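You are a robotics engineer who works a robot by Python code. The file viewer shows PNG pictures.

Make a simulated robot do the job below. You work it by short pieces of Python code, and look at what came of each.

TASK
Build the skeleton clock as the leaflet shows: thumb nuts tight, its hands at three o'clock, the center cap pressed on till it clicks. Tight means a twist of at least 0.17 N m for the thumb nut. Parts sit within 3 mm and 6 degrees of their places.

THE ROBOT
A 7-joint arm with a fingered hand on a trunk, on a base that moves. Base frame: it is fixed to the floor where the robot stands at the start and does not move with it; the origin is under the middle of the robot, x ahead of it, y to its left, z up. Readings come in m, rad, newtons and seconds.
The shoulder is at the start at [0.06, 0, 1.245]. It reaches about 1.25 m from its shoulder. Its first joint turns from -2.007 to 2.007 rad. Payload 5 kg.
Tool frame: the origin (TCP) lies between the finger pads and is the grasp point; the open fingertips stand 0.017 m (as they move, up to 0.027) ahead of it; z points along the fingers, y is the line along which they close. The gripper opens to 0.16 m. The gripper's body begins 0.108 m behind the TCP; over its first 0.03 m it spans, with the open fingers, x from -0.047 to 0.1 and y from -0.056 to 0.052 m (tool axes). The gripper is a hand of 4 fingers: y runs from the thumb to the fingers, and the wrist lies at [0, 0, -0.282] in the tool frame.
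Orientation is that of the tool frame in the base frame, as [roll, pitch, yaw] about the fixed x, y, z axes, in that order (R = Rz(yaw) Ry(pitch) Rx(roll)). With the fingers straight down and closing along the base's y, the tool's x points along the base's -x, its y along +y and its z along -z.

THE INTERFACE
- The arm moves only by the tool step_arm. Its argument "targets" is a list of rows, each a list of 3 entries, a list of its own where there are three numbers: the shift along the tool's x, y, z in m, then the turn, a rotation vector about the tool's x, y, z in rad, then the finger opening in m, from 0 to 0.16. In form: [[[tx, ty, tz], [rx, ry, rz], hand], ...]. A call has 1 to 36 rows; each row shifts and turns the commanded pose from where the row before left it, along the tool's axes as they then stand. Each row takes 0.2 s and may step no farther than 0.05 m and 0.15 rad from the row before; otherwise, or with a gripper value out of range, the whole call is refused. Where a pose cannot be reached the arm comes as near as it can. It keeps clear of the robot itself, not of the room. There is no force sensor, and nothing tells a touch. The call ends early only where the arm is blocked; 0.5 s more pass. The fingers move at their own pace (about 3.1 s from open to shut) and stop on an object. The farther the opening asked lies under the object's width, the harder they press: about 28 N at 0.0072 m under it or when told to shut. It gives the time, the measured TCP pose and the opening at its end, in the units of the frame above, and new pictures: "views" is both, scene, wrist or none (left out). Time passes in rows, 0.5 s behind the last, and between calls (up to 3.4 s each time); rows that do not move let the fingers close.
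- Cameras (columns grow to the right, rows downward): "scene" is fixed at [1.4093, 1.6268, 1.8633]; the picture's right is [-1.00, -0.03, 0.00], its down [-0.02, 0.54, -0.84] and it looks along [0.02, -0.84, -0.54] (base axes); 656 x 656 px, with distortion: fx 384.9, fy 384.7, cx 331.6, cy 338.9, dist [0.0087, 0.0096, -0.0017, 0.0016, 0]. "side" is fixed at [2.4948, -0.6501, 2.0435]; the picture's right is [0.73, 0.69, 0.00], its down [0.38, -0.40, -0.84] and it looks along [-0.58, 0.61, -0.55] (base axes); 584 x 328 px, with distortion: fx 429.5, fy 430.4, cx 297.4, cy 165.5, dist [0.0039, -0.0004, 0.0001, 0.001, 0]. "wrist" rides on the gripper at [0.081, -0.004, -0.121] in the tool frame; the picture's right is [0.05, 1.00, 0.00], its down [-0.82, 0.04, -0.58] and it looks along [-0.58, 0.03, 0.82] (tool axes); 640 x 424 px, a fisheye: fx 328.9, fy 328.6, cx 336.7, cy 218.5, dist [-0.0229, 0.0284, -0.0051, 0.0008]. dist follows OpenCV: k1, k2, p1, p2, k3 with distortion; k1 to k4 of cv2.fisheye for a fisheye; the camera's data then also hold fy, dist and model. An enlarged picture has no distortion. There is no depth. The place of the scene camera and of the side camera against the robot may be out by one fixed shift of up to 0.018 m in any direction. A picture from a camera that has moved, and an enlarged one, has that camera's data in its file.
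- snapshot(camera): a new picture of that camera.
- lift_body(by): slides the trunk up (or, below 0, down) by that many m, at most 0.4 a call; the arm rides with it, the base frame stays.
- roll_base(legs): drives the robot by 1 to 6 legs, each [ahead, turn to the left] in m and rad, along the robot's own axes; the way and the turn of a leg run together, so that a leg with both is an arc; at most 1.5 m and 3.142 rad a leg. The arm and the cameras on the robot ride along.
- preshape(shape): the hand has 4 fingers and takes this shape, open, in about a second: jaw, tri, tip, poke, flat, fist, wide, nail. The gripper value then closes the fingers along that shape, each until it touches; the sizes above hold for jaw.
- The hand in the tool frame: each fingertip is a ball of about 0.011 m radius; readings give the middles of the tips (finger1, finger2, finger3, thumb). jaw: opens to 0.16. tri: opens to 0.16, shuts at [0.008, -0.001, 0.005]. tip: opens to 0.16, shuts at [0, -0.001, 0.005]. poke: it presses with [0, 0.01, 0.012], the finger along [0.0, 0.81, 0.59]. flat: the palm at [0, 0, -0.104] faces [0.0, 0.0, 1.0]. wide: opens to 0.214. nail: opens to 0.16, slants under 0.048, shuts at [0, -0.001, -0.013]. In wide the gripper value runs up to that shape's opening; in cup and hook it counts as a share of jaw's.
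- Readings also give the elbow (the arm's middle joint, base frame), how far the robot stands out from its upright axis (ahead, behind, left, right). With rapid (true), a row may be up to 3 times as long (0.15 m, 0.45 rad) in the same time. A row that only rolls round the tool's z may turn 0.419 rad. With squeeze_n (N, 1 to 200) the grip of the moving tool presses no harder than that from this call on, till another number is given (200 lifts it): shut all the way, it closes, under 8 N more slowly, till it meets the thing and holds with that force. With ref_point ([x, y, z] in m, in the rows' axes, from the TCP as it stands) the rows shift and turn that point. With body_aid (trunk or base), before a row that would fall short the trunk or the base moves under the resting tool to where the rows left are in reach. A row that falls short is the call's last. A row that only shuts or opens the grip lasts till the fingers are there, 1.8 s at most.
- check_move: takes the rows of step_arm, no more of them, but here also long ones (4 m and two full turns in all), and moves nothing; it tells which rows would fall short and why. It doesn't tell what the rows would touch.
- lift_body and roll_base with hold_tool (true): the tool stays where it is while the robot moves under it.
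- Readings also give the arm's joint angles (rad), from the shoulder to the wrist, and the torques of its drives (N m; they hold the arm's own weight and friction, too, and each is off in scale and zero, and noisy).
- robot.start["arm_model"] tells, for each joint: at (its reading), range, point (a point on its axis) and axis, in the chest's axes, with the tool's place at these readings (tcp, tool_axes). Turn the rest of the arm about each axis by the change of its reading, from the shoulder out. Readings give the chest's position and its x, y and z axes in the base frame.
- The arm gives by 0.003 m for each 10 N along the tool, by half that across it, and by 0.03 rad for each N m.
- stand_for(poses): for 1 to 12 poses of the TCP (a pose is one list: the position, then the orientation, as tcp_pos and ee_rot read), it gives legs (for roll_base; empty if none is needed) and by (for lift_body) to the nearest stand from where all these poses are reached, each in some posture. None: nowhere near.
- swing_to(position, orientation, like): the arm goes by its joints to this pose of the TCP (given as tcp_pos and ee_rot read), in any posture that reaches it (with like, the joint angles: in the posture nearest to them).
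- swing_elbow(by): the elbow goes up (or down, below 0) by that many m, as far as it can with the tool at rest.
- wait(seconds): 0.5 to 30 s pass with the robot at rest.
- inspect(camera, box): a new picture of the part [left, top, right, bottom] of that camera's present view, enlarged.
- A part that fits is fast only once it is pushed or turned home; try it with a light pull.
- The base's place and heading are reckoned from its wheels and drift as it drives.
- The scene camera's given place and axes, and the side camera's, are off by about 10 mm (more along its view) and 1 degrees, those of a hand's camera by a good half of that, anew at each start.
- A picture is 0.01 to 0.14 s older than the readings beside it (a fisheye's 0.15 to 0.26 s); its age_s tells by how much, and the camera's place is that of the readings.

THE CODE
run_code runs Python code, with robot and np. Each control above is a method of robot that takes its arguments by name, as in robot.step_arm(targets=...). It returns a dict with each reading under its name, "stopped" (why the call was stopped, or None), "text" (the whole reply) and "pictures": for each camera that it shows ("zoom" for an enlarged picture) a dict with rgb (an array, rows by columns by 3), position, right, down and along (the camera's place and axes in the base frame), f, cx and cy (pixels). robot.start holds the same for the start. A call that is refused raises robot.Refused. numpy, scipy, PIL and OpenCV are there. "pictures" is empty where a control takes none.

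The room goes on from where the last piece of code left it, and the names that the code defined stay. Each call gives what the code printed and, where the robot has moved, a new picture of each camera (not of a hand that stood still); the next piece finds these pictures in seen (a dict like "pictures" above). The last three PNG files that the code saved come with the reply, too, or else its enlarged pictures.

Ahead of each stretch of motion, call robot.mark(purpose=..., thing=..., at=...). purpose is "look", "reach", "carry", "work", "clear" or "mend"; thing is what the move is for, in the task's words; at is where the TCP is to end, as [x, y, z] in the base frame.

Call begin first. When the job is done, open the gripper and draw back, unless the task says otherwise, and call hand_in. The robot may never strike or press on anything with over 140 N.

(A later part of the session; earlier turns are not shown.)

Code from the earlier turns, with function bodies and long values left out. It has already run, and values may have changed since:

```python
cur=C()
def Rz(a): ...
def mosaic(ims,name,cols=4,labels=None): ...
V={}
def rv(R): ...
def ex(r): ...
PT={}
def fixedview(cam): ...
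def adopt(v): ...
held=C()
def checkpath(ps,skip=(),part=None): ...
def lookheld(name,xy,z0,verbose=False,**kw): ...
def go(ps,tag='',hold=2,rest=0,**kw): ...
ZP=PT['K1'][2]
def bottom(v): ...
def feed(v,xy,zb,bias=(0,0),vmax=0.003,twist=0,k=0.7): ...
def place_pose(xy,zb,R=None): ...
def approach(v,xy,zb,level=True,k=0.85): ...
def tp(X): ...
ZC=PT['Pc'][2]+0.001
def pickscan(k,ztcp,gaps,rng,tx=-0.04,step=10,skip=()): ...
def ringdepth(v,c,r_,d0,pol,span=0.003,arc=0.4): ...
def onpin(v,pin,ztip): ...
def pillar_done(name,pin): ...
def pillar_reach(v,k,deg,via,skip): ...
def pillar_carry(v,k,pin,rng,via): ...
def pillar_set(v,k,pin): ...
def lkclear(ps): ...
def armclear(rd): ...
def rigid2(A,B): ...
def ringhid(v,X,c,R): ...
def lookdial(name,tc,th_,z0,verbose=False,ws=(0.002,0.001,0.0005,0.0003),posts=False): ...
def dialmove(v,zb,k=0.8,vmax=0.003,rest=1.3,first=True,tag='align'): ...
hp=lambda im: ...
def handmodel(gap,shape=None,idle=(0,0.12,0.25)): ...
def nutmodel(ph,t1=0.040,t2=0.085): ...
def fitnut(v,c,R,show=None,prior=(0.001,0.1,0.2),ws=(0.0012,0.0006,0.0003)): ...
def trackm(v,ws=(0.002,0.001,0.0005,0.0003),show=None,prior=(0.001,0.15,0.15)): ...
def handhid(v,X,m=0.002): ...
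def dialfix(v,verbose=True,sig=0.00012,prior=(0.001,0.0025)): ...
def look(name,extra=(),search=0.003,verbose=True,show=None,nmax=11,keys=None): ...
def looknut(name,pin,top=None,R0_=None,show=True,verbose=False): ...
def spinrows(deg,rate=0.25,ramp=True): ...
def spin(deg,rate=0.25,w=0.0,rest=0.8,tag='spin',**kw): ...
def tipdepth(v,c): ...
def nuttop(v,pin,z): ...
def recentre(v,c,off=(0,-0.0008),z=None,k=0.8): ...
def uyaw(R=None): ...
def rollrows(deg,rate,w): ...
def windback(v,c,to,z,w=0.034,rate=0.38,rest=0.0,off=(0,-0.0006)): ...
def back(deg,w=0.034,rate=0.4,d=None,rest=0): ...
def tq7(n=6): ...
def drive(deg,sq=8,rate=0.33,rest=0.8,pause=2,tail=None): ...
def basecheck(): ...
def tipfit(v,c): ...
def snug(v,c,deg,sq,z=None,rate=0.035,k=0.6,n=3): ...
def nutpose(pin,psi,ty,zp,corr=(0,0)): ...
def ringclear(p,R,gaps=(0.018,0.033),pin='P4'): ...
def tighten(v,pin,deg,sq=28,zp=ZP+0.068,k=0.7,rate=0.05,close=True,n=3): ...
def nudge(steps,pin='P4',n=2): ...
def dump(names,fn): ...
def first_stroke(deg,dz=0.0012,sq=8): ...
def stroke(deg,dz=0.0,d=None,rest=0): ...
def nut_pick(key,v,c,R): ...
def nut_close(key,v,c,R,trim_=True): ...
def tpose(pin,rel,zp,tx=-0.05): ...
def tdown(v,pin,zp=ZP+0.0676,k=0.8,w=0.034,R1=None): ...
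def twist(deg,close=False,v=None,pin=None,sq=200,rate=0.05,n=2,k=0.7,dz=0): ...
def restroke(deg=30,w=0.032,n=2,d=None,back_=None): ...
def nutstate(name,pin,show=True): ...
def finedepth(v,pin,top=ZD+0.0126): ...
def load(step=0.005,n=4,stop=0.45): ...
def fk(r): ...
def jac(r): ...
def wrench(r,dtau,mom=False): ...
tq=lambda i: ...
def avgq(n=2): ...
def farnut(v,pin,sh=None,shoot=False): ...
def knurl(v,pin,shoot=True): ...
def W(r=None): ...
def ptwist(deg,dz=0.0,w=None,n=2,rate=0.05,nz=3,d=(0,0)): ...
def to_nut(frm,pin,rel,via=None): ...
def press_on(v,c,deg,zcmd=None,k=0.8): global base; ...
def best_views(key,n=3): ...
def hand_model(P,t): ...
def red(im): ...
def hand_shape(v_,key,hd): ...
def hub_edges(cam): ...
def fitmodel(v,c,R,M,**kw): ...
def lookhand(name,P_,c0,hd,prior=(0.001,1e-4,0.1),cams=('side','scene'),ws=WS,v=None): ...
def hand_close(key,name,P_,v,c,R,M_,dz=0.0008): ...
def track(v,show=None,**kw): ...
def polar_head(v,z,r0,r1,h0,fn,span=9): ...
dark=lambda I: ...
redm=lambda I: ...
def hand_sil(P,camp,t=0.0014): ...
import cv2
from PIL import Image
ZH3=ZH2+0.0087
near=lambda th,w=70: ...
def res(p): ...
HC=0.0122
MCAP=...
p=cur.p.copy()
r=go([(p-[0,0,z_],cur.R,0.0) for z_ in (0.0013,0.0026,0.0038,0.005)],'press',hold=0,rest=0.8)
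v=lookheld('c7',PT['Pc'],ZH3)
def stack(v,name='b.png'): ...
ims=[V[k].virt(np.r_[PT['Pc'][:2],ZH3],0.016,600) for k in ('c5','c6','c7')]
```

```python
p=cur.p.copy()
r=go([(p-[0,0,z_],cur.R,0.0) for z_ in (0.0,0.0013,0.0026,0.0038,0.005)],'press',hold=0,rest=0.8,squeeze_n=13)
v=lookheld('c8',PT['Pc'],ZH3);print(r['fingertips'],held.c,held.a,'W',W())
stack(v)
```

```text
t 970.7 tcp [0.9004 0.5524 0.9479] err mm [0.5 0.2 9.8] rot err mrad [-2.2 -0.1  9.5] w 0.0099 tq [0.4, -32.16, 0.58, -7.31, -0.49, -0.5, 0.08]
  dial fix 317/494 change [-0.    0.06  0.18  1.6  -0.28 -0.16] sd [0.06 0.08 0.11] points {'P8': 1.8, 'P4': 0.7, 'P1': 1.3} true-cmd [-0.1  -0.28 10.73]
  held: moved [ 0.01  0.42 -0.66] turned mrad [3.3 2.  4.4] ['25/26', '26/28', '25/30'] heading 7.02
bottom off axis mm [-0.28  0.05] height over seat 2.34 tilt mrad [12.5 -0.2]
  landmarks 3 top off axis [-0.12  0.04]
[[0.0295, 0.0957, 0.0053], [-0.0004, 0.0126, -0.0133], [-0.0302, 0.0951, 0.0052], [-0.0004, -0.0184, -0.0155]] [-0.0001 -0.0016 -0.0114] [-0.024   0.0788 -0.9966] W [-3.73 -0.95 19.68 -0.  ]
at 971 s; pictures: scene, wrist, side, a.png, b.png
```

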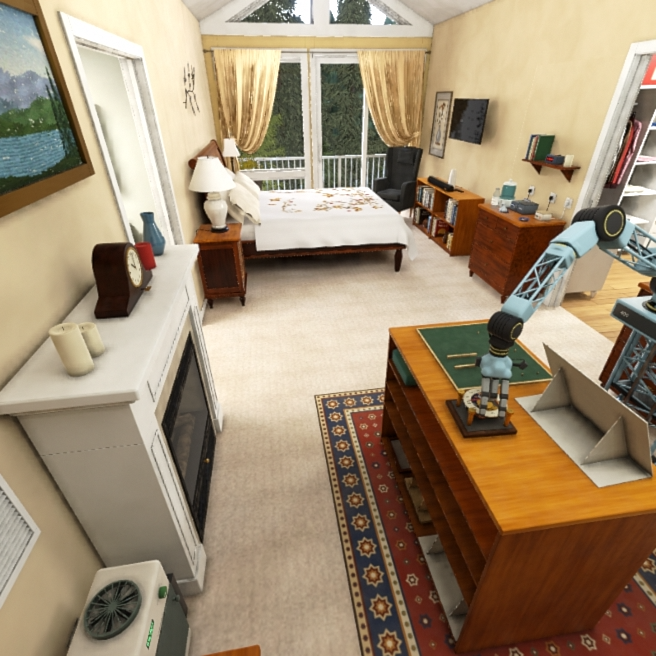

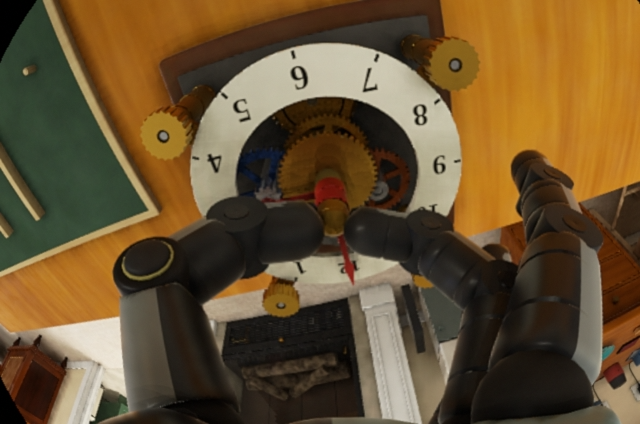

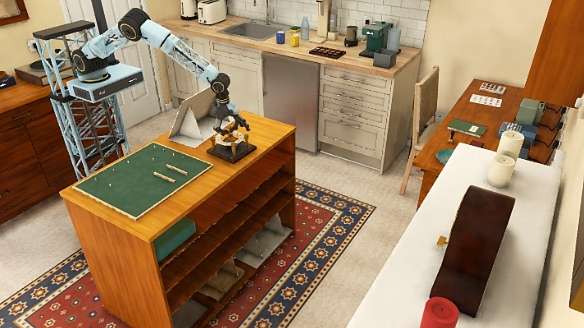

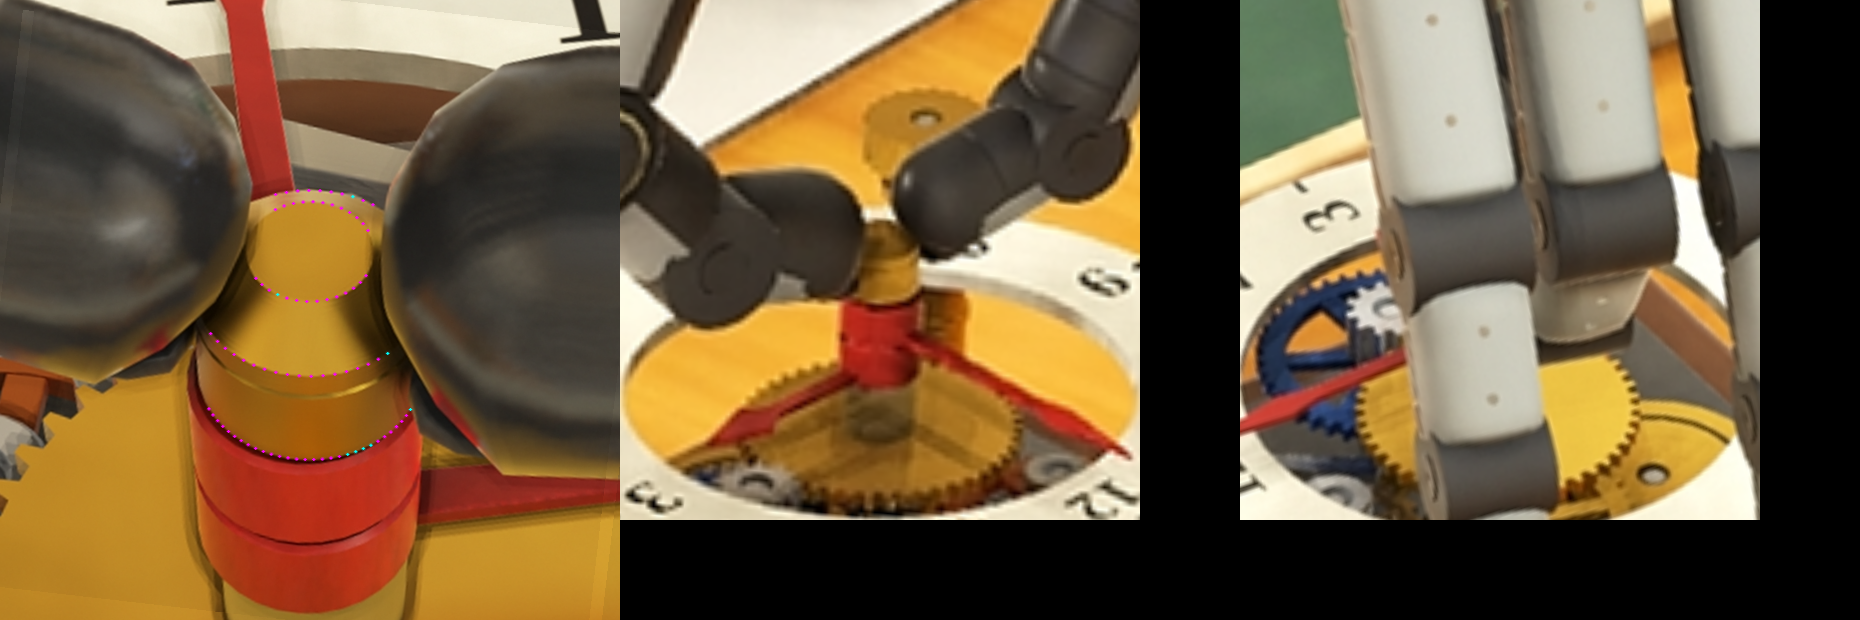

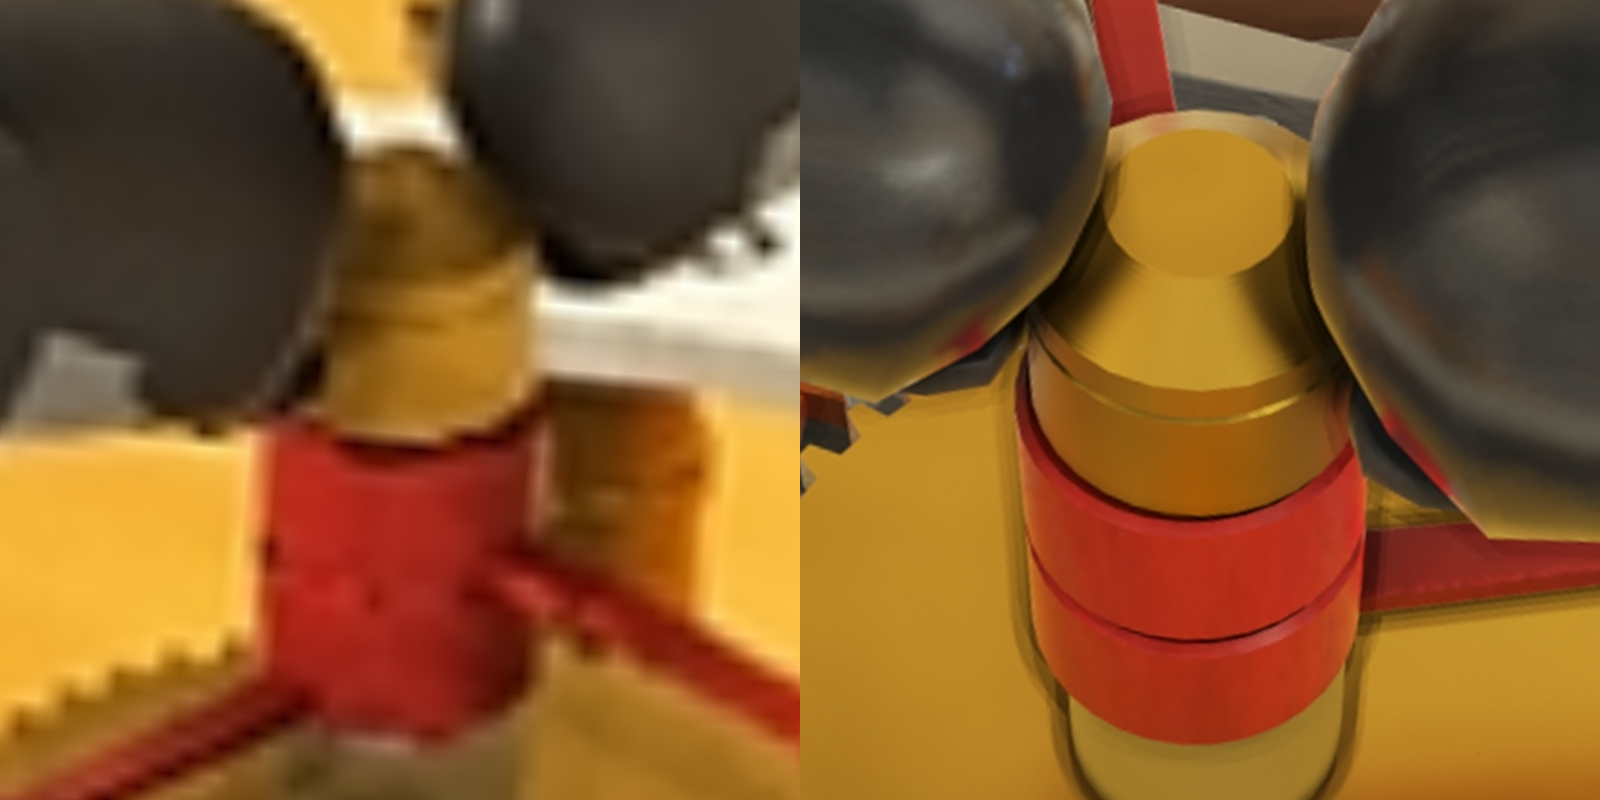

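```python
p=cur.p.copy()
r=go([(p+[0,0,z_],cur.R,0.0) for z_ in (0.003,0.007,0.010,0.0125,0.0145,0.016,0.017)],'pull',hold=0,rest=0.8,squeeze_n=8)
v=lookheld('c9',PT['Pc'],ZH3);print(r['fingertips'],held.c,held.a,'W',W())
stack(v)
```

```text
t 973.4 tcp [0.9002 0.551  0.9567] err mm [ 0.3 -1.2  1.6] rot err mrad [-3.4  6.1  8.4] w 0.0052 tq [-0.2, -45.95, 5.67, -12.07, 0.17, 0.11, 0.1]
  dial fix 426/545 change [-0.02  0.07  0.26  1.86  0.27 -0.41] sd [0.06 0.09 0.11] points {'P8': 2.4, 'P4': 0.7, 'P1': 1.1} true-cmd [-0.11 -0.23  2.  ]
  held: moved [-18.54   4.21  23.91] turned mrad [ 55.2 345.6 -61. ] ['6/22', '8/37', '6/30'] heading 12.65
bottom off axis mm [14.96  3.17] height over seat -12.0 tilt mrad [353.6  25.4]
  landmarks 3 top off axis [19.27  3.48]
[[0.0295, 0.0957, 0.0053], [0.0004, 0.0129, -0.0106], [-0.0302, 0.0951, 0.0052], [0.0003, -0.0194, -0.0141]] [-0.0186  0.0026  0.0125] [-0.3527  0.144  -0.9246] W [-0.16 -0.18  0.16  0.02]
at 973 s; pictures: scene, wrist, side, a.png, b.png
```

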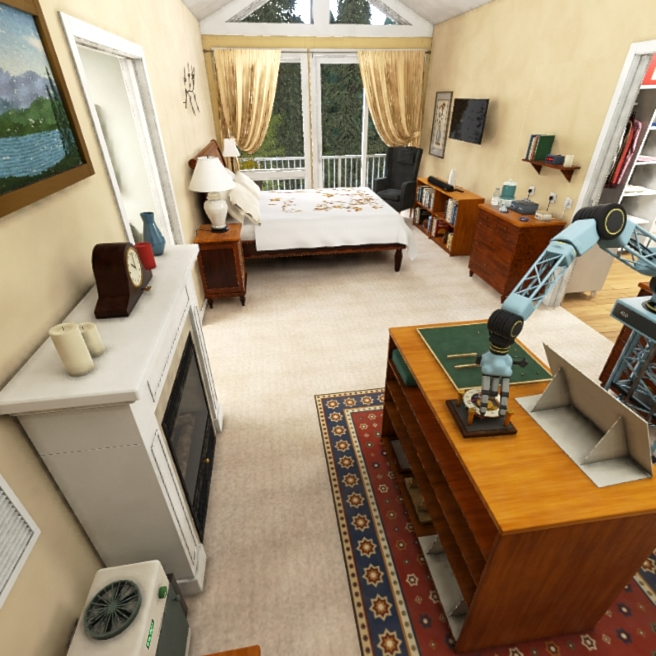

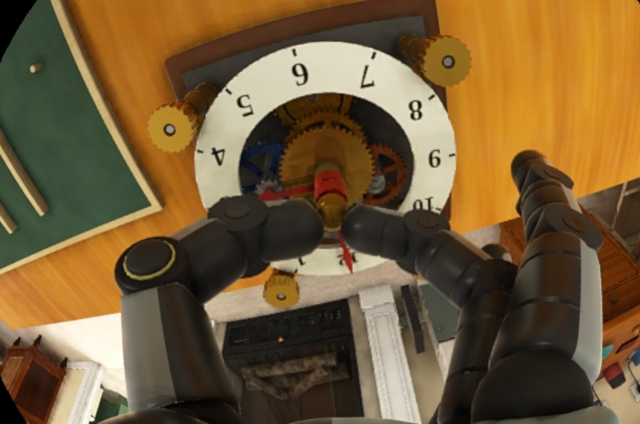

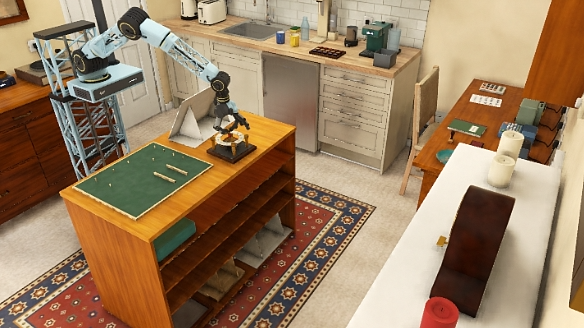

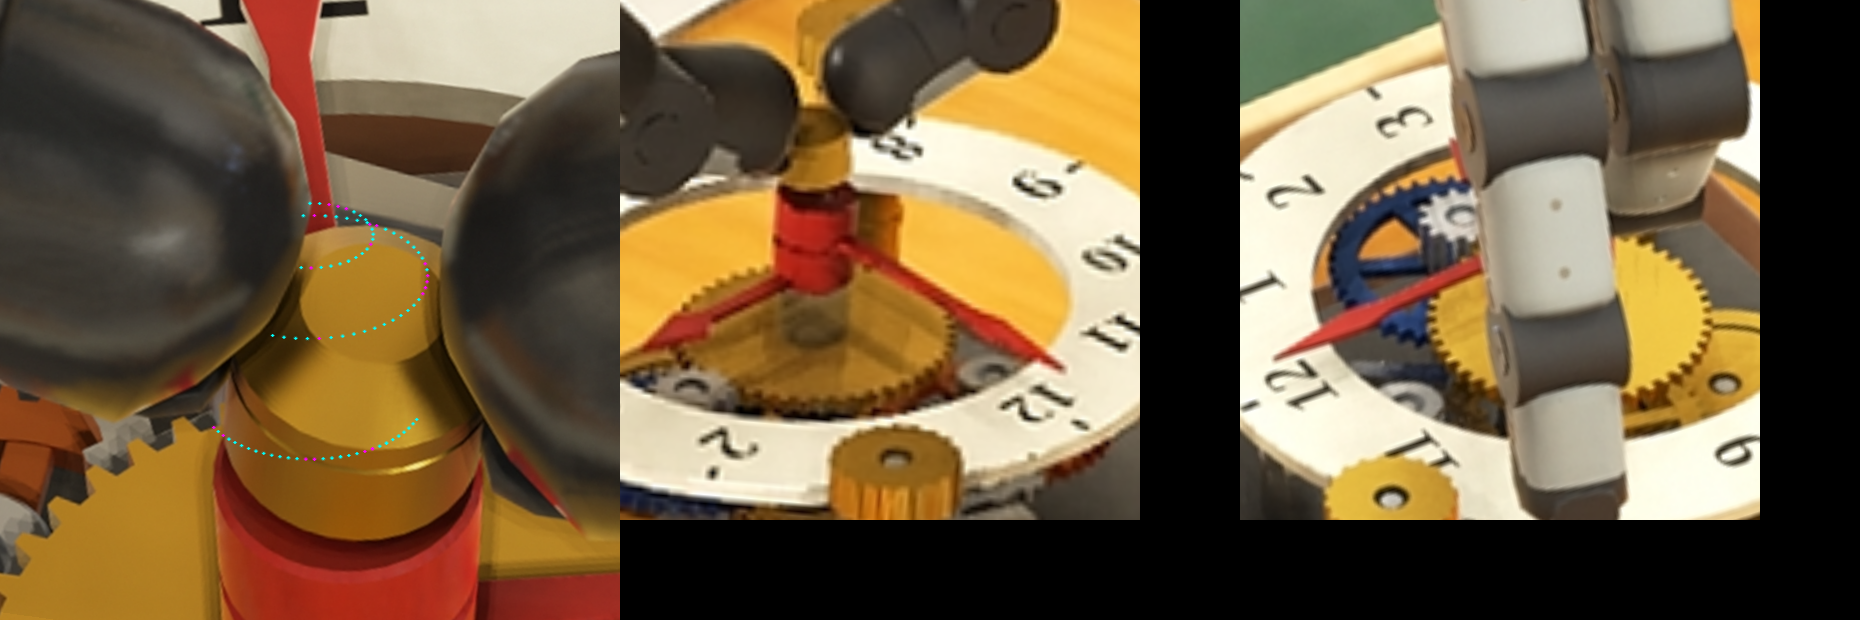

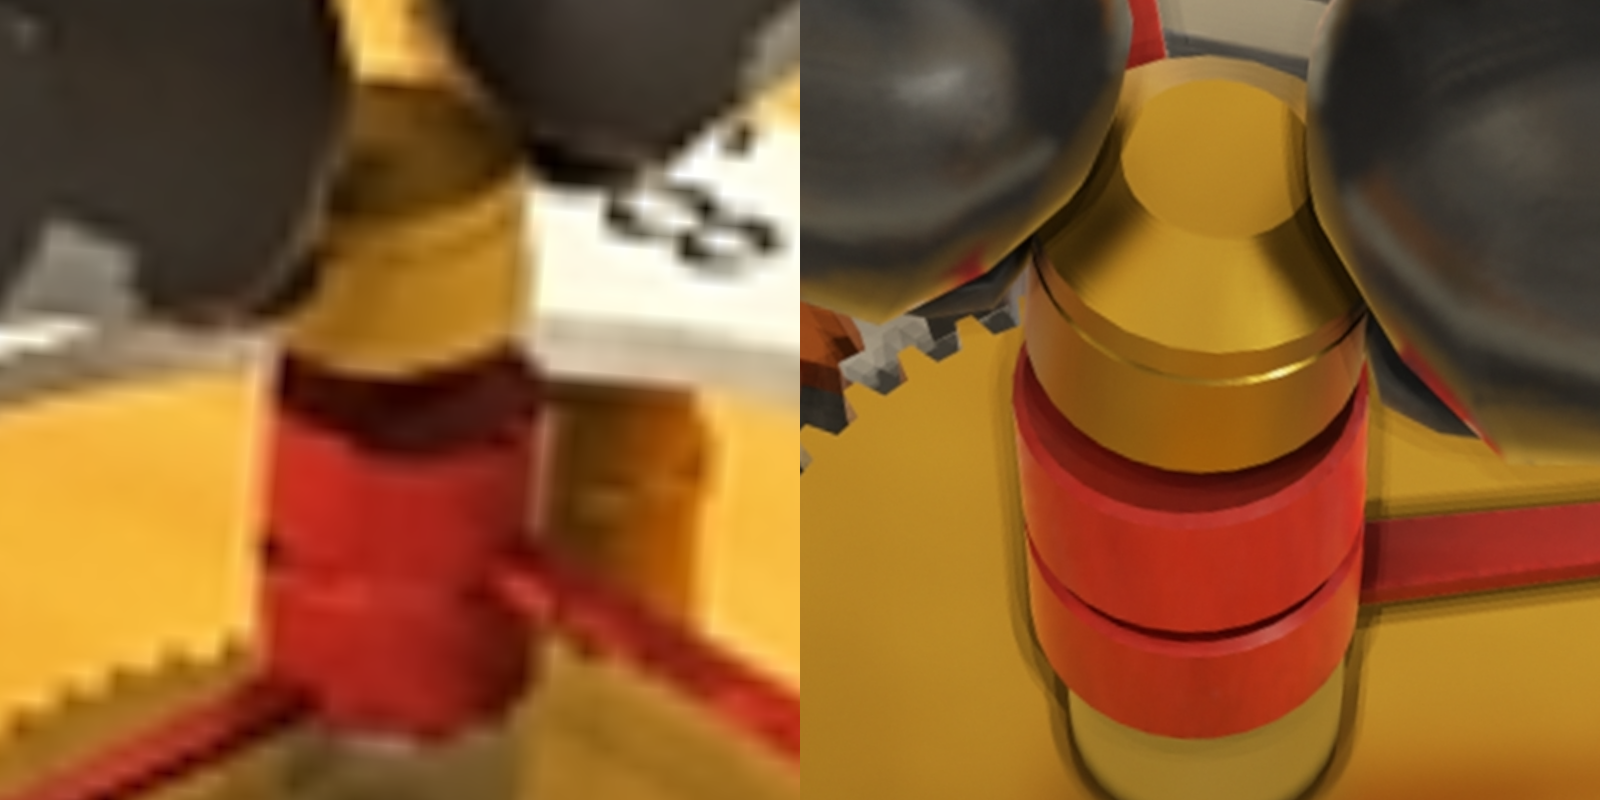

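```python
v9=V['c9'];v8=V['c8']
best=[]
for dz in (0.004,0.006,0.008):
  for ty in (0.08,0.14):
    Rg=ex(np.array([ty,0,0]))@Rz(np.radians(7));cg=np.r_[PT['Pc'][:2]+[0,-0.001],ZH3+HC+dz]
    sh=[];c,R,info=fitmodel(v9,cg,Rg,MCAP,ws=(0.001,0.0005,0.0003),show=sh,half=0.015,prior=(0.002,0.15,0.01))
    print(np.round((c-R[:,2]*HC-np.r_[PT['Pc'][:2],ZH3])*1e3,2),np.round(R[:2,2]*1e3),info);best.append((sum(int(i.split('/')[0]) for i in info),c,R,sh[0]))
_,c,R,im=max(best,key=lambda b_:b_[0]);held.c=v9.tR.T@(c-v9.tp);held.R=v9.tR.T@R;held.a=held.R[:,2].copy();print(held.c,held.a)
# side-wall strips (height vs angle) of the stack at r=8 and 7.5 mm
def wall(v_,r_,z0=0.056,z1=0.096):
    a0=np.arctan2(*(v_.p-PT['Pc'])[[1,0]]);th=a0+np.radians(np.linspace(-60,60,180));zz=np.arange(z1,z0,-0.00005)
    X=np.stack([PT['Pc'][0]+r_*np.cos(th)[None]+0*zz[:,None],PT['Pc'][1]+r_*np.sin(th)[None]+0*zz[:,None],ZP+zz[:,None]+0*th[None]],-1)
    im=np.clip(v_.sample(X),0,255).astype(np.uint8).copy()
    for z in range(int(z0*1e3)+1,int(z1*1e3)):
        y=int(round((z1-z/1e3)/0.00005));cv2.line(im,(0,y),(12 if z%2 else 22,y),(0,255,255),1)
        if z%2==0: cv2.putText(im,str(z),(24,y+4),0,0.4,(255,255,255))
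    return im
mosaic([wall(V[k],r_) for k,r_ in (('m8',0.008),('c5',0.008),('c6',0.008),('c7',0.008),('c8',0.008),('c8',0.0075),('c6',0.0075),('c9',0.008))],'a.png',8)
Image.fromarray(im).save('b.png')
```

```text
[3.27 0.27 0.32] [ 36. -77.] ['15/40', '24/34', '30/30']
[3.18 0.26 0.44] [ 37. -77.] ['18/40', '24/34', '30/30']
[-0.39  0.18  6.63] [ -7. -80.] ['30/36', '32/33', '30/30']
[-0.39  0.18  6.62] [ -7. -80.] ['30/36', '32/33', '30/30']
[-3.25  0.14 11.46] [-33. -85.] ['10/35', '22/33', '27/30']
[-3.06  0.16 11.15] [-35. -88.] ['16/34', '20/32', '27/30']
[ 0.0002 -0.0029 -0.0075] [-0.0105 -0.0044 -0.9999]
at 973 s; pictures: a.png, b.png
```

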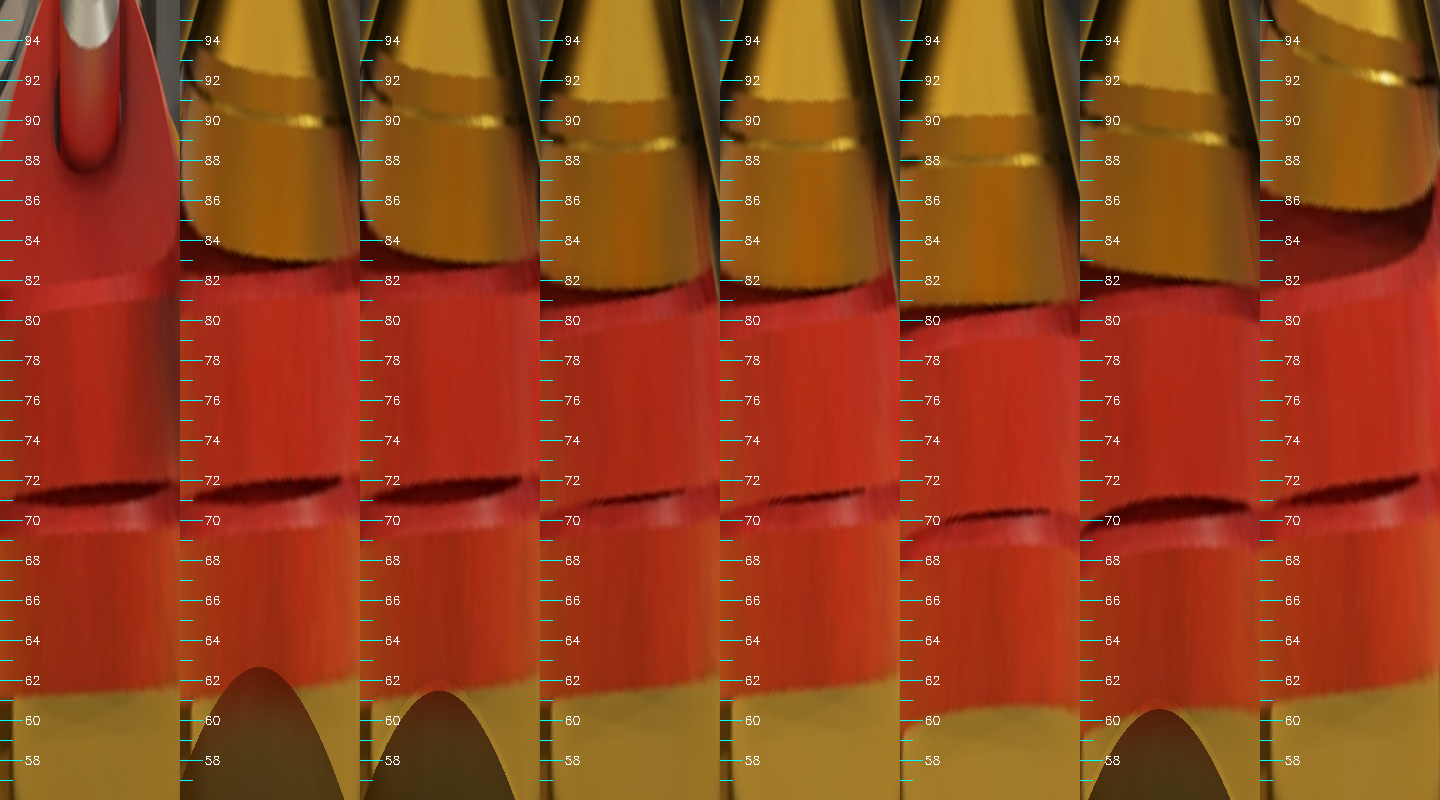

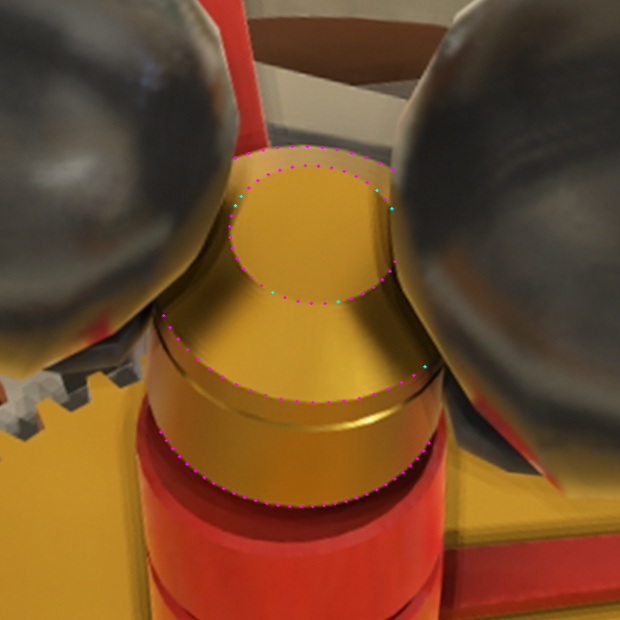

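```python
ZH3=ZP+0.0808
v=v9;adopt(v)
robot.mark(purpose='mend',thing='center cap',at=list(cur.p+[0,0,0.006]))
b0=bottom(v);print(np.round((b0-np.r_[PT['Pc'][:2],ZC])*1e3,2))
tg,Rt=place_pose(PT['Pc'][:2]+[-0.0002,0],ZC+0.003,cur.R);q_=held.c-held.a*held.h;R1=cur.R.copy();ps=[]
for s_,t_ in ((0.25,0.1),(0.55,0.4),(0.85,0.75),(1,1)):
    Q=ex(rv(Rt@R1.T)*t_)@R1;b_=b0+(tg+Rt@q_-b0)*s_;ps.append((b_-Q@q_,Q,0.0))
checkpath(ps,skip=('plate','Pc','minh'))
r=go(ps,'lift clear',hold=0,rest=1.2,squeeze_n=6)
v=lookheld('c10',PT['Pc'],ZC,ws=(0.001,0.0005,0.0003));print(r['fingertips'],held.c,held.a,'W',W())
```

```text
[-0.39  0.18 -2.54]
rows 4 least clearance mm 20.9 hourh row 0 leaflet 134
t 975.8 tcp [0.9005 0.5515 0.9612] err mm [ 0.5 -0.7 -1.3] rot err mrad [ 2.5 -1.9 -5.3] w 0.004 tq [-0.17, -46.9, 4.48, -12.23, 0.07, 0.18, 0.1]
  dial fix 271/531 change [ 0.01  0.09  0.03 -0.53 -0.03 -0.41] sd [0.06 0.09 0.1 ] points {'P8': 1.1, 'P4': 0.5, 'Bcopper': 0.6, 'TPk': 0.7, 'P1': 0.7} true-cmd [ 0.71 -0.68 -0.6 ]
  held: moved [-0.03 -0.16  0.52] turned mrad [-30.1   2.4 -31.7] ['24/27', '24/28', '29/30'] heading 8.51
bottom off axis mm [ 0.53 -0.47] height over seat 1.88 tilt mrad [ -2.9 -32.1]
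  landmarks 5 top off axis [ 0.49 -0.86]
[[0.0295, 0.0957, 0.0053], [0.0004, 0.0129, -0.0106], [-0.0302, 0.0951, 0.0052], [-0.0003, -0.0175, -0.0132]] [ 0.0002 -0.003  -0.007 ] [-0.0135 -0.034  -0.9993] W [-0.31 -0.69 -0.74  0.02]
at 976 s; pictures: scene, wrist, side, a.png
```

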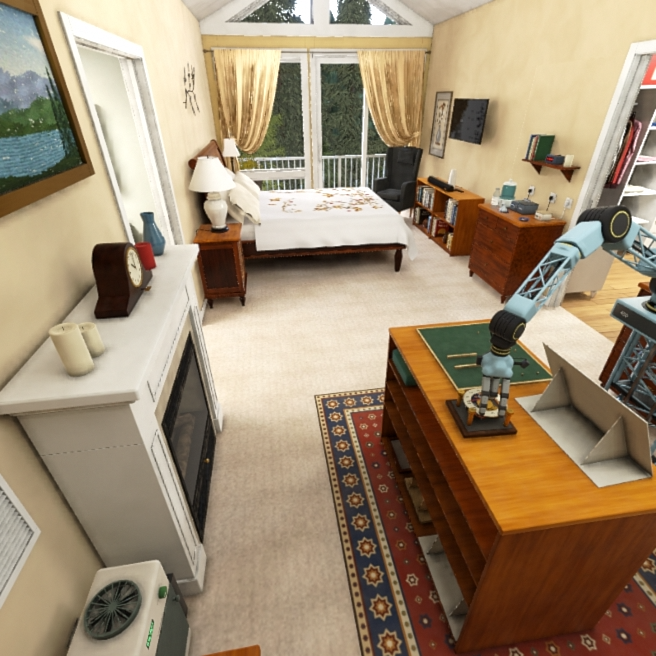

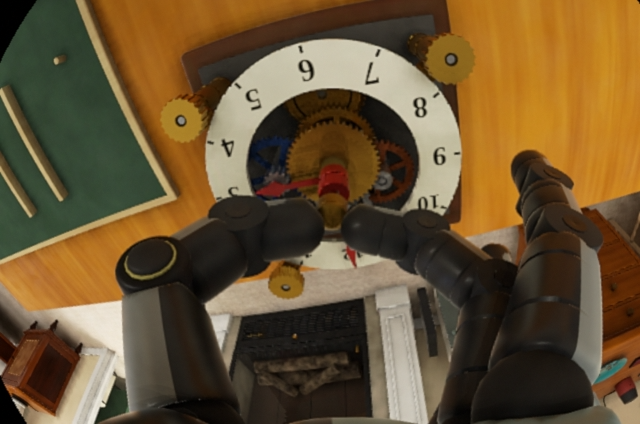

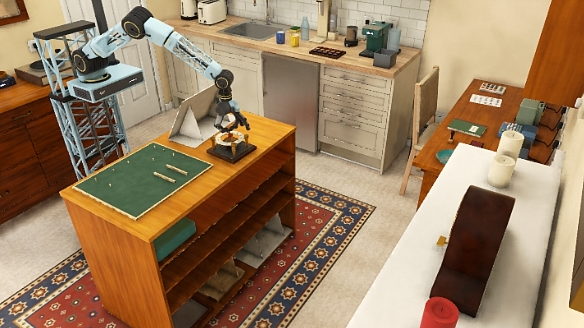

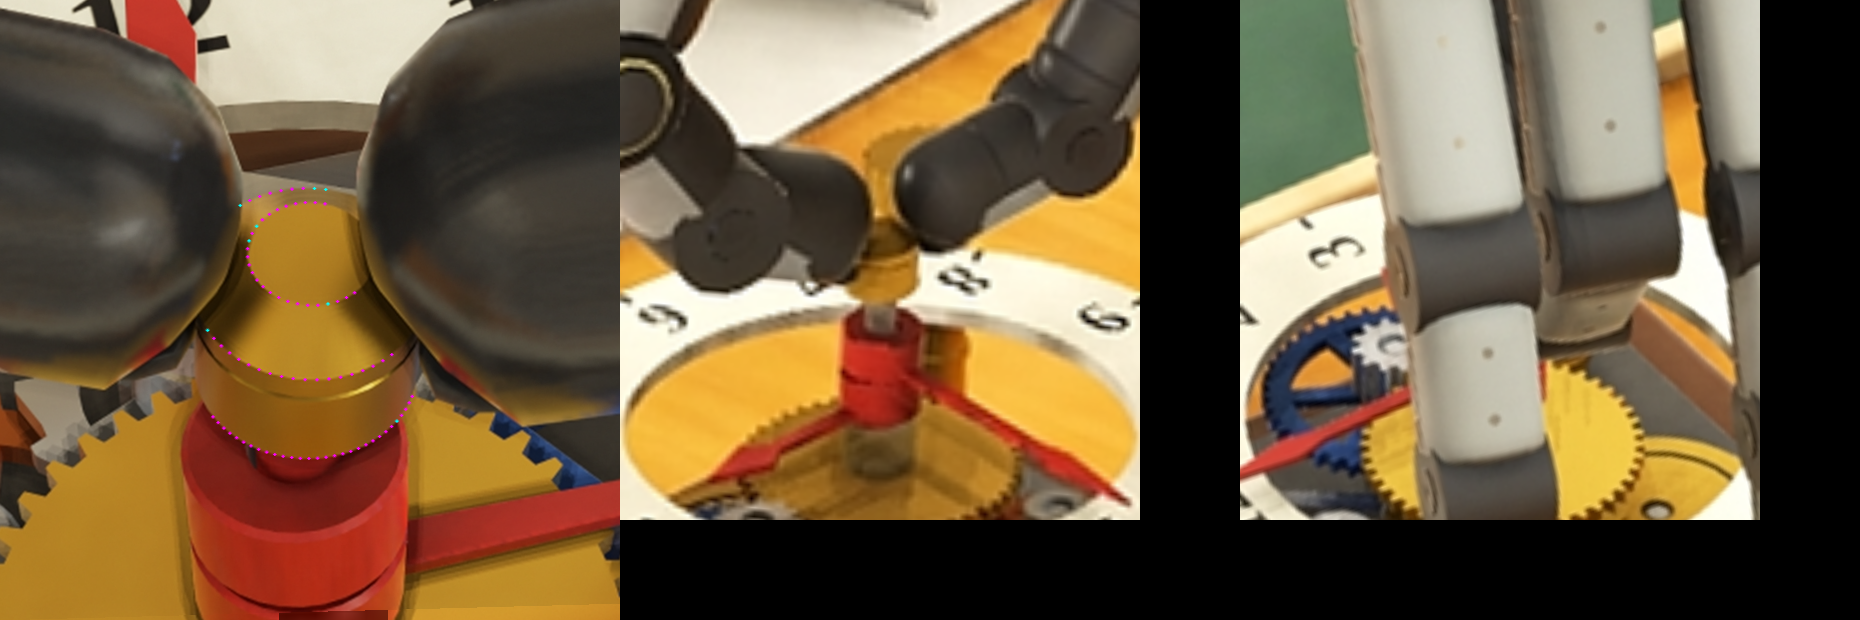

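```python
robot.mark(purpose='work',thing='center cap',at=list(cur.p-[0,0,0.012]))
r=feed(v,PT['Pc'],ZH3+0.0028,vmax=0.0025,k=0.9)
v=lookheld('c11',PT['Pc'],ZH3,ws=(0.001,0.0005,0.0003));print(r['fingertips'],held.c,held.a,'W',W())
def tipfit(v_):
    # minute pointer: heading and height of its tip from the red mask
    out=[]
    for z in (0.0,):
        rr=np.arange(0.050,0.085,0.0001);a=np.radians(8+np.arange(-8,8,0.1));X=np.r_[PT['Pc'][:2],ZP+0.072]+rr[:,None,None]*np.stack([np.cos(a),np.sin(a),0*a],-1)[None]
        m=redm(v_.sample(X));n=m.sum(1);i=np.nonzero(n>1.5)[0].max();hd=np.degrees((m[i-60:i]*a).sum()/m[i-60:i].sum())
        P=np.r_[PT['Pc'][:2],ZP+0.072]+rr[i]*np.array([np.cos(np.radians(hd)),np.sin(np.radians(hd)),0]);d_=P-v_.p
        ts=np.linspace(0.9,1.1,2001);Q=v_.p+ts[:,None]*d_;j=np.abs(np.hypot(*(Q-PT['Pc'])[:,:2].T)-0.0668).argmin()
        return round((Q[j,2]-ZP)*1e3,1),round(np.degrees(np.arctan2(*(Q[j]-PT['Pc'])[[1,0]])),1)
for k in ('m7','m8','c5','c6','c7','c8','c9','c11'):
    try: print(k,tipfit(V[k]))
    except Exception as e: print(k,e)
```

```text
t 977.9 tcp [0.9006 0.5524 0.9555] err mm [ 0.4  0.5 -0.1] rot err mrad [ 0.3 -0.3  0.5] w 0.0036 tq [-1.09, -47.06, 6.28, -12.57, 0.41, -0.14, 0.08]
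  dial fix 285/534 change [ 0.01  0.08  0.04 -0.53  0.05 -0.46] sd [0.06 0.08 0.1 ] points {'P8': 1.1, 'P4': 0.5, 'Bcopper': 0.4, 'TPk': 0.6, 'P1': 0.3} true-cmd [ 0.05  1.   -0.19]
  held: moved [-0.07  0.04  0.28] turned mrad [35.4 14.7 38.2] ['24/27', '25/28', '30/30'] heading 6.3
bottom off axis mm [-0.05  0.59] height over seat 2.33 tilt mrad [15.5 -0.1]
  landmarks 5 top off axis [0.14 0.59]
[[0.0295, 0.0957, 0.0053], [0.0004, 0.0129, -0.0106], [-0.0302, 0.0951, 0.0052], [-0.0003, -0.0175, -0.0132]] [ 0.0001 -0.003  -0.0067] [-0.0275  0.0006 -0.9996] W [-0.1   1.07 -0.97  0.  ]
m7 (np.float64(72.4), np.float64(8.2))
m8 (np.float64(67.2), np.float64(7.8))
c5 (np.float64(67.2), np.float64(7.9))
c6 (np.float64(67.0), np.float64(7.9))
c7 (np.float64(69.8), np.float64(8.0))
c8 (np.float64(69.9), np.float64(7.9))
c9 (np.float64(67.5), np.float64(7.9))
c11 (np.float64(67.4), np.float64(7.9))
at 978 s; pictures: scene, wrist, side, a.png
```

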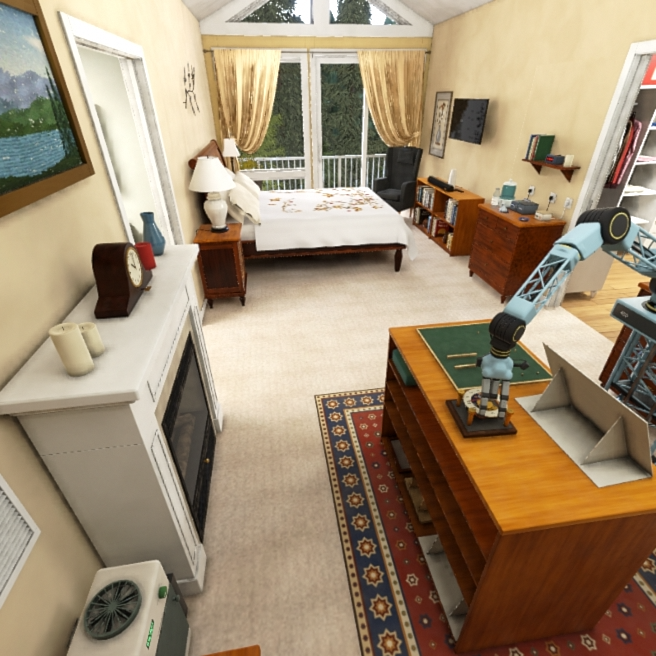

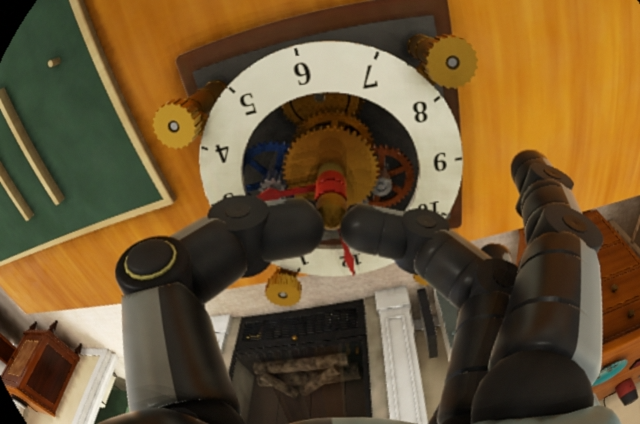

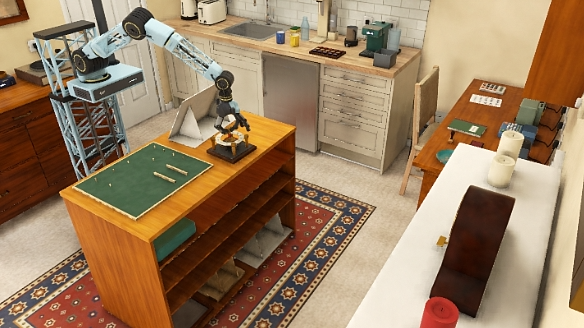

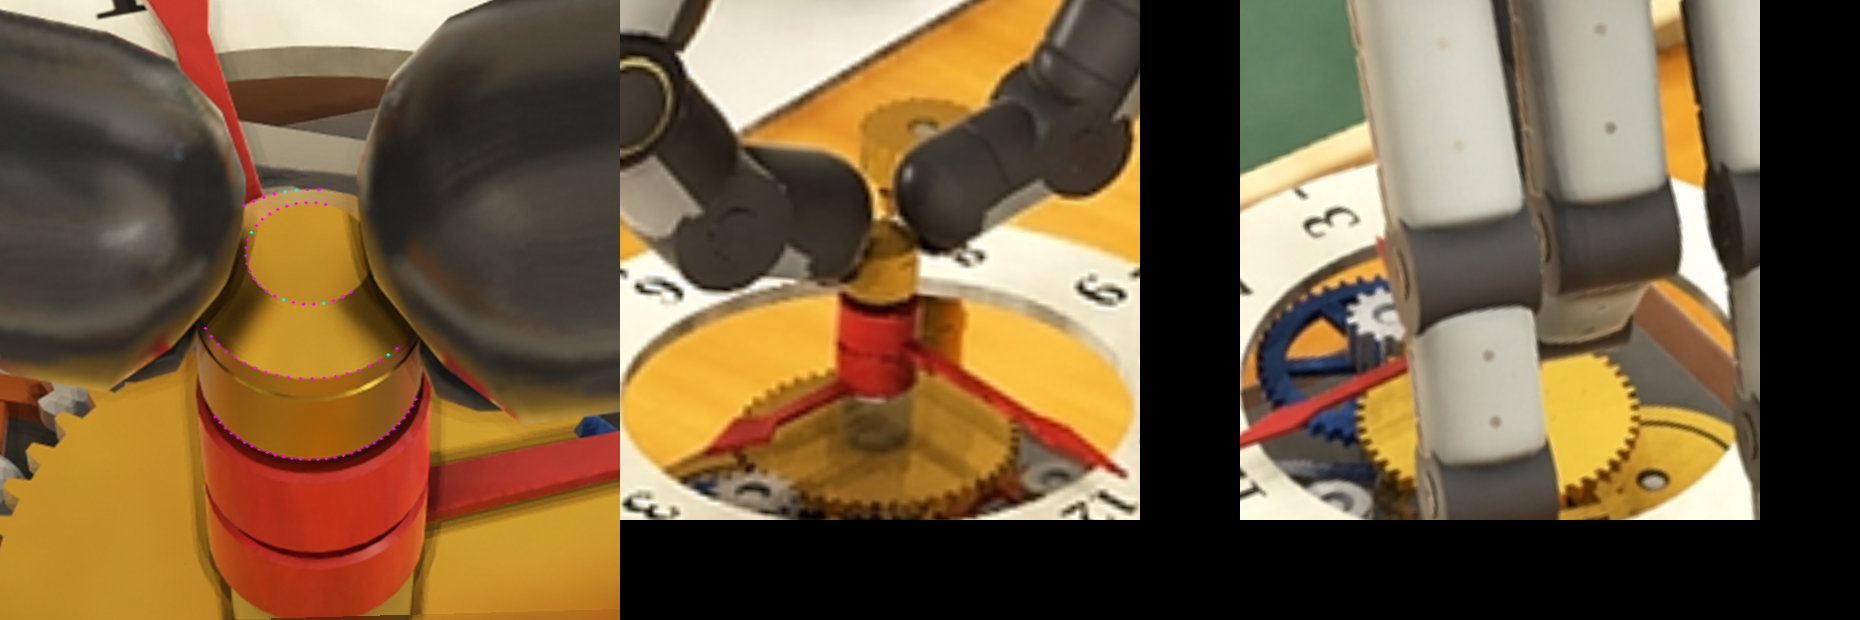

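```python
adopt(v);p=cur.p.copy()+[0,-0.0007,0]
r=go([(p-[0,0,z_],cur.R,0.0) for z_ in (0.0013,0.0026,0.004,0.0055)],'press',hold=0,rest=0.9)
v=lookheld('c12',PT['Pc'],ZH3,ws=(0.0015,0.001,0.0005,0.0003));print(r['fingertips'],held.c,held.a,'W',W(),tipfit(v))
```

```text
t 979.7 tcp [0.901  0.5526 0.9543] err mm [0.7 0.4 4.4] rot err mrad [ 2.  -1.1 -0.7] w 0.0045 tq [-0.06, -41.74, 3.27, -10.21, -0.11, -0.13, 0.08]
  dial fix 217/527 change [ 0.02  0.11  0.01 -1.15  0.01 -0.48] sd [0.05 0.08 0.1 ] points {'P8': 1.2, 'P4': 0.7, 'Bcopper': 0.3, 'TPk': 0.5, 'P1': 0.3} true-cmd [0.42 0.52 3.6 ]
  held: moved [ 0.03  0.   -0.76] turned mrad [ 4.8 21.  76.4] ['22/26', '27/28', '30/30'] heading 1.91
bottom off axis mm [0.09 0.43] height over seat 1.2 tilt mrad [35.1 -1.5]
  landmarks 5 top off axis [0.51 0.42]
[[0.0295, 0.0957, 0.0053], [0.0004, 0.0129, -0.0106], [-0.0302, 0.0951, 0.0052], [-0.0003, -0.0175, -0.0132]] [ 0.0002 -0.003  -0.0074] [-0.0486  0.0025 -0.9988] W [-1.43 -0.32  6.42 -0.  ] (np.float64(67.3), np.float64(7.8))
at 980 s; pictures: scene, wrist, side, a.png
```

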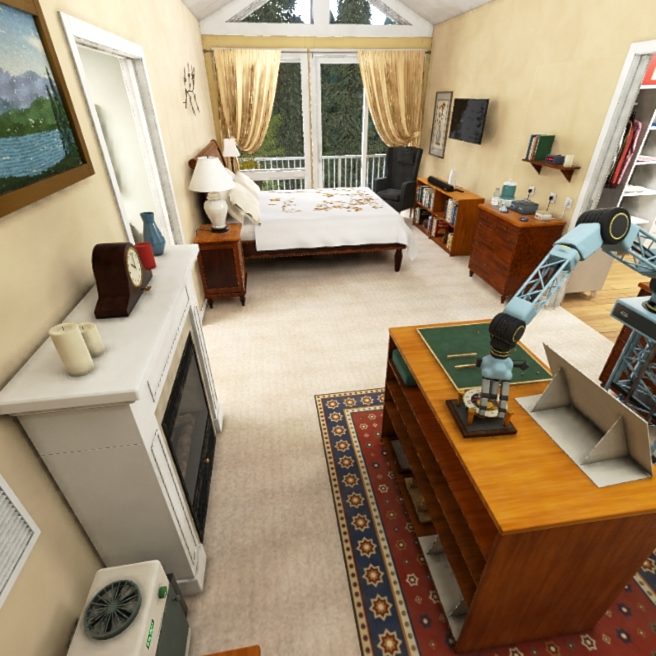

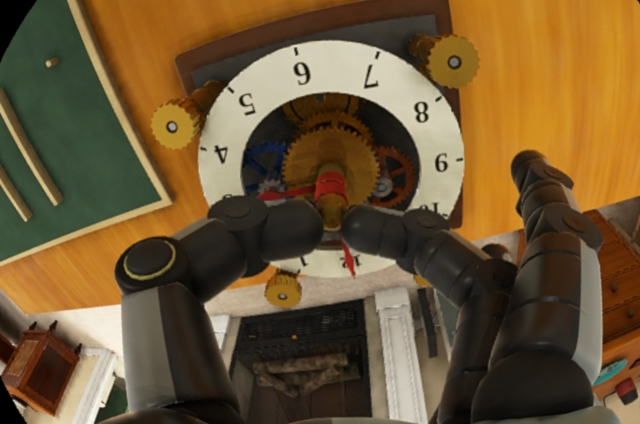

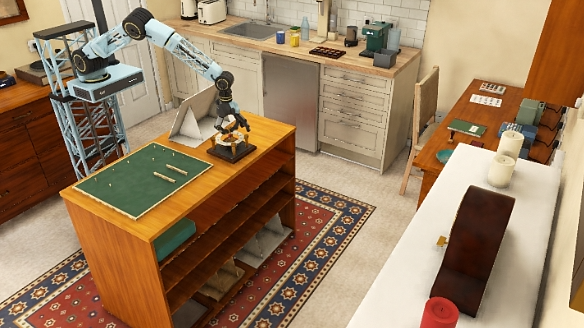

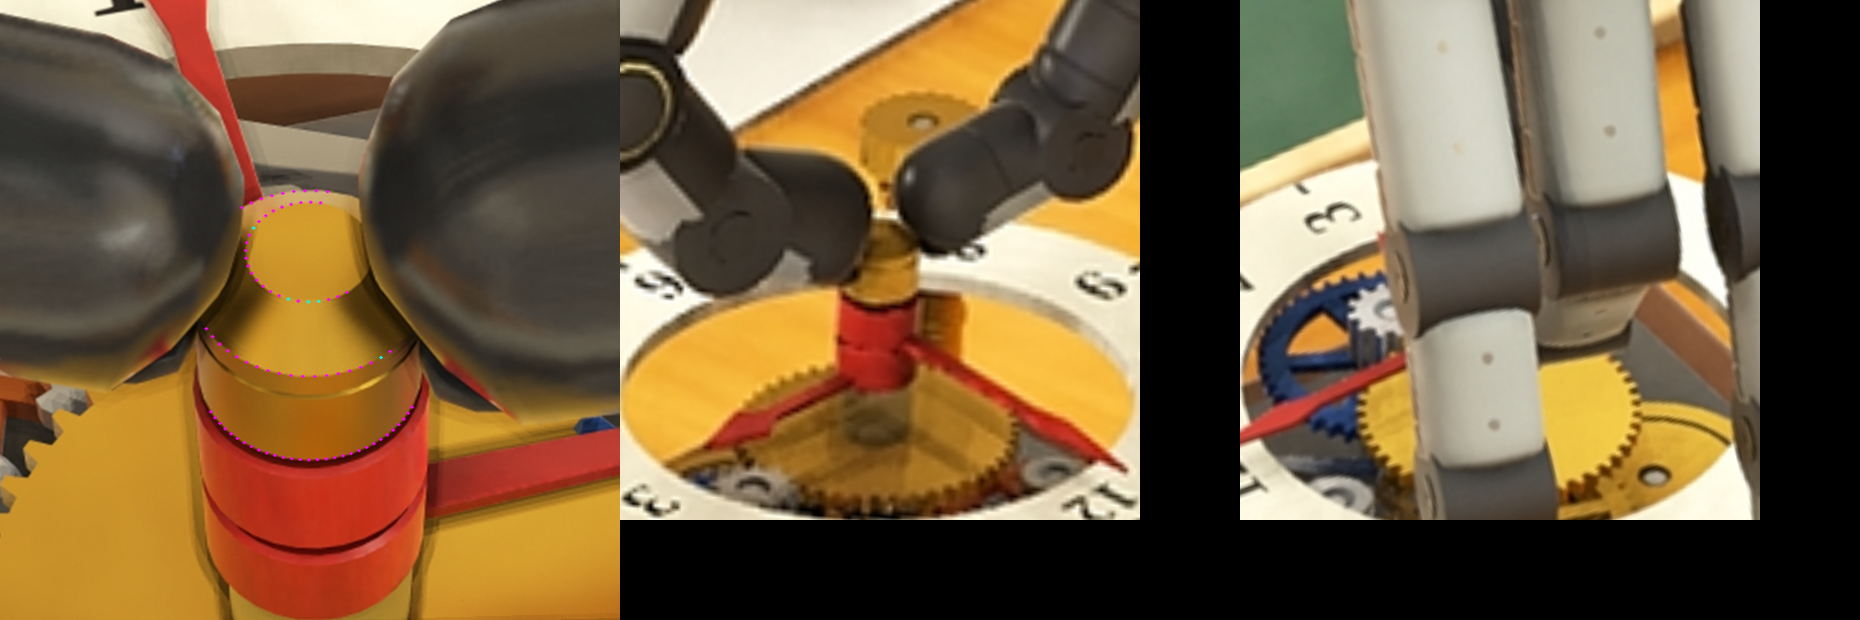

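```python
p=cur.p.copy()
r=go([(p-[0.12*z_,0.05*z_,z_],cur.R,0.0) for z_ in (0.0015,0.003,0.0045,0.0062)],'press',hold=0,rest=0.9)
v=lookheld('c13',PT['Pc'],ZH3,ws=(0.0015,0.001,0.0005,0.0003));print(r['fingertips'],held.c,held.a,'W',W(),tipfit(v))
```

```text
t 981.7 tcp [0.9001 0.5515 0.9514] err mm [ 0.5 -0.4  7.7] rot err mrad [ 2.6 -4.2  0.3] w 0.007 tq [-0.72, -34.92, 2.81, -6.63, 0.43, 0.19, 0.1]
  dial fix 243/512 change [ 0.01  0.09  0.   -0.97 -0.09 -0.46] sd [0.05 0.07 0.1 ] points {'P8': 1.0, 'P4': 0.6, 'Bcopper': 0.2, 'TPk': 0.4, 'P1': 0.4} true-cmd [0.67 0.61 7.54]
  held: moved [ 0.02 -0.1  -1.21] turned mrad [  1.5 -19.4  16.5] ['32/36', '30/32', '25/30'] heading 0.94
bottom off axis mm [-0.22  0.08] height over seat 0.14 tilt mrad [12.3  2.1]
  landmarks 5 top off axis [-0.07  0.11]
[[0.0295, 0.0957, 0.0053], [0.0003, 0.0119, -0.0123], [-0.0302, 0.0951, 0.0052], [-0.0007, -0.0201, -0.0138]] [ 0.0002 -0.0031 -0.0087] [-0.0293  0.0033 -0.9996] W [ 0.61 -0.02 14.3   0.02] (np.float64(69.8), np.float64(7.9))
at 982 s; pictures: scene, wrist, side, a.png
```

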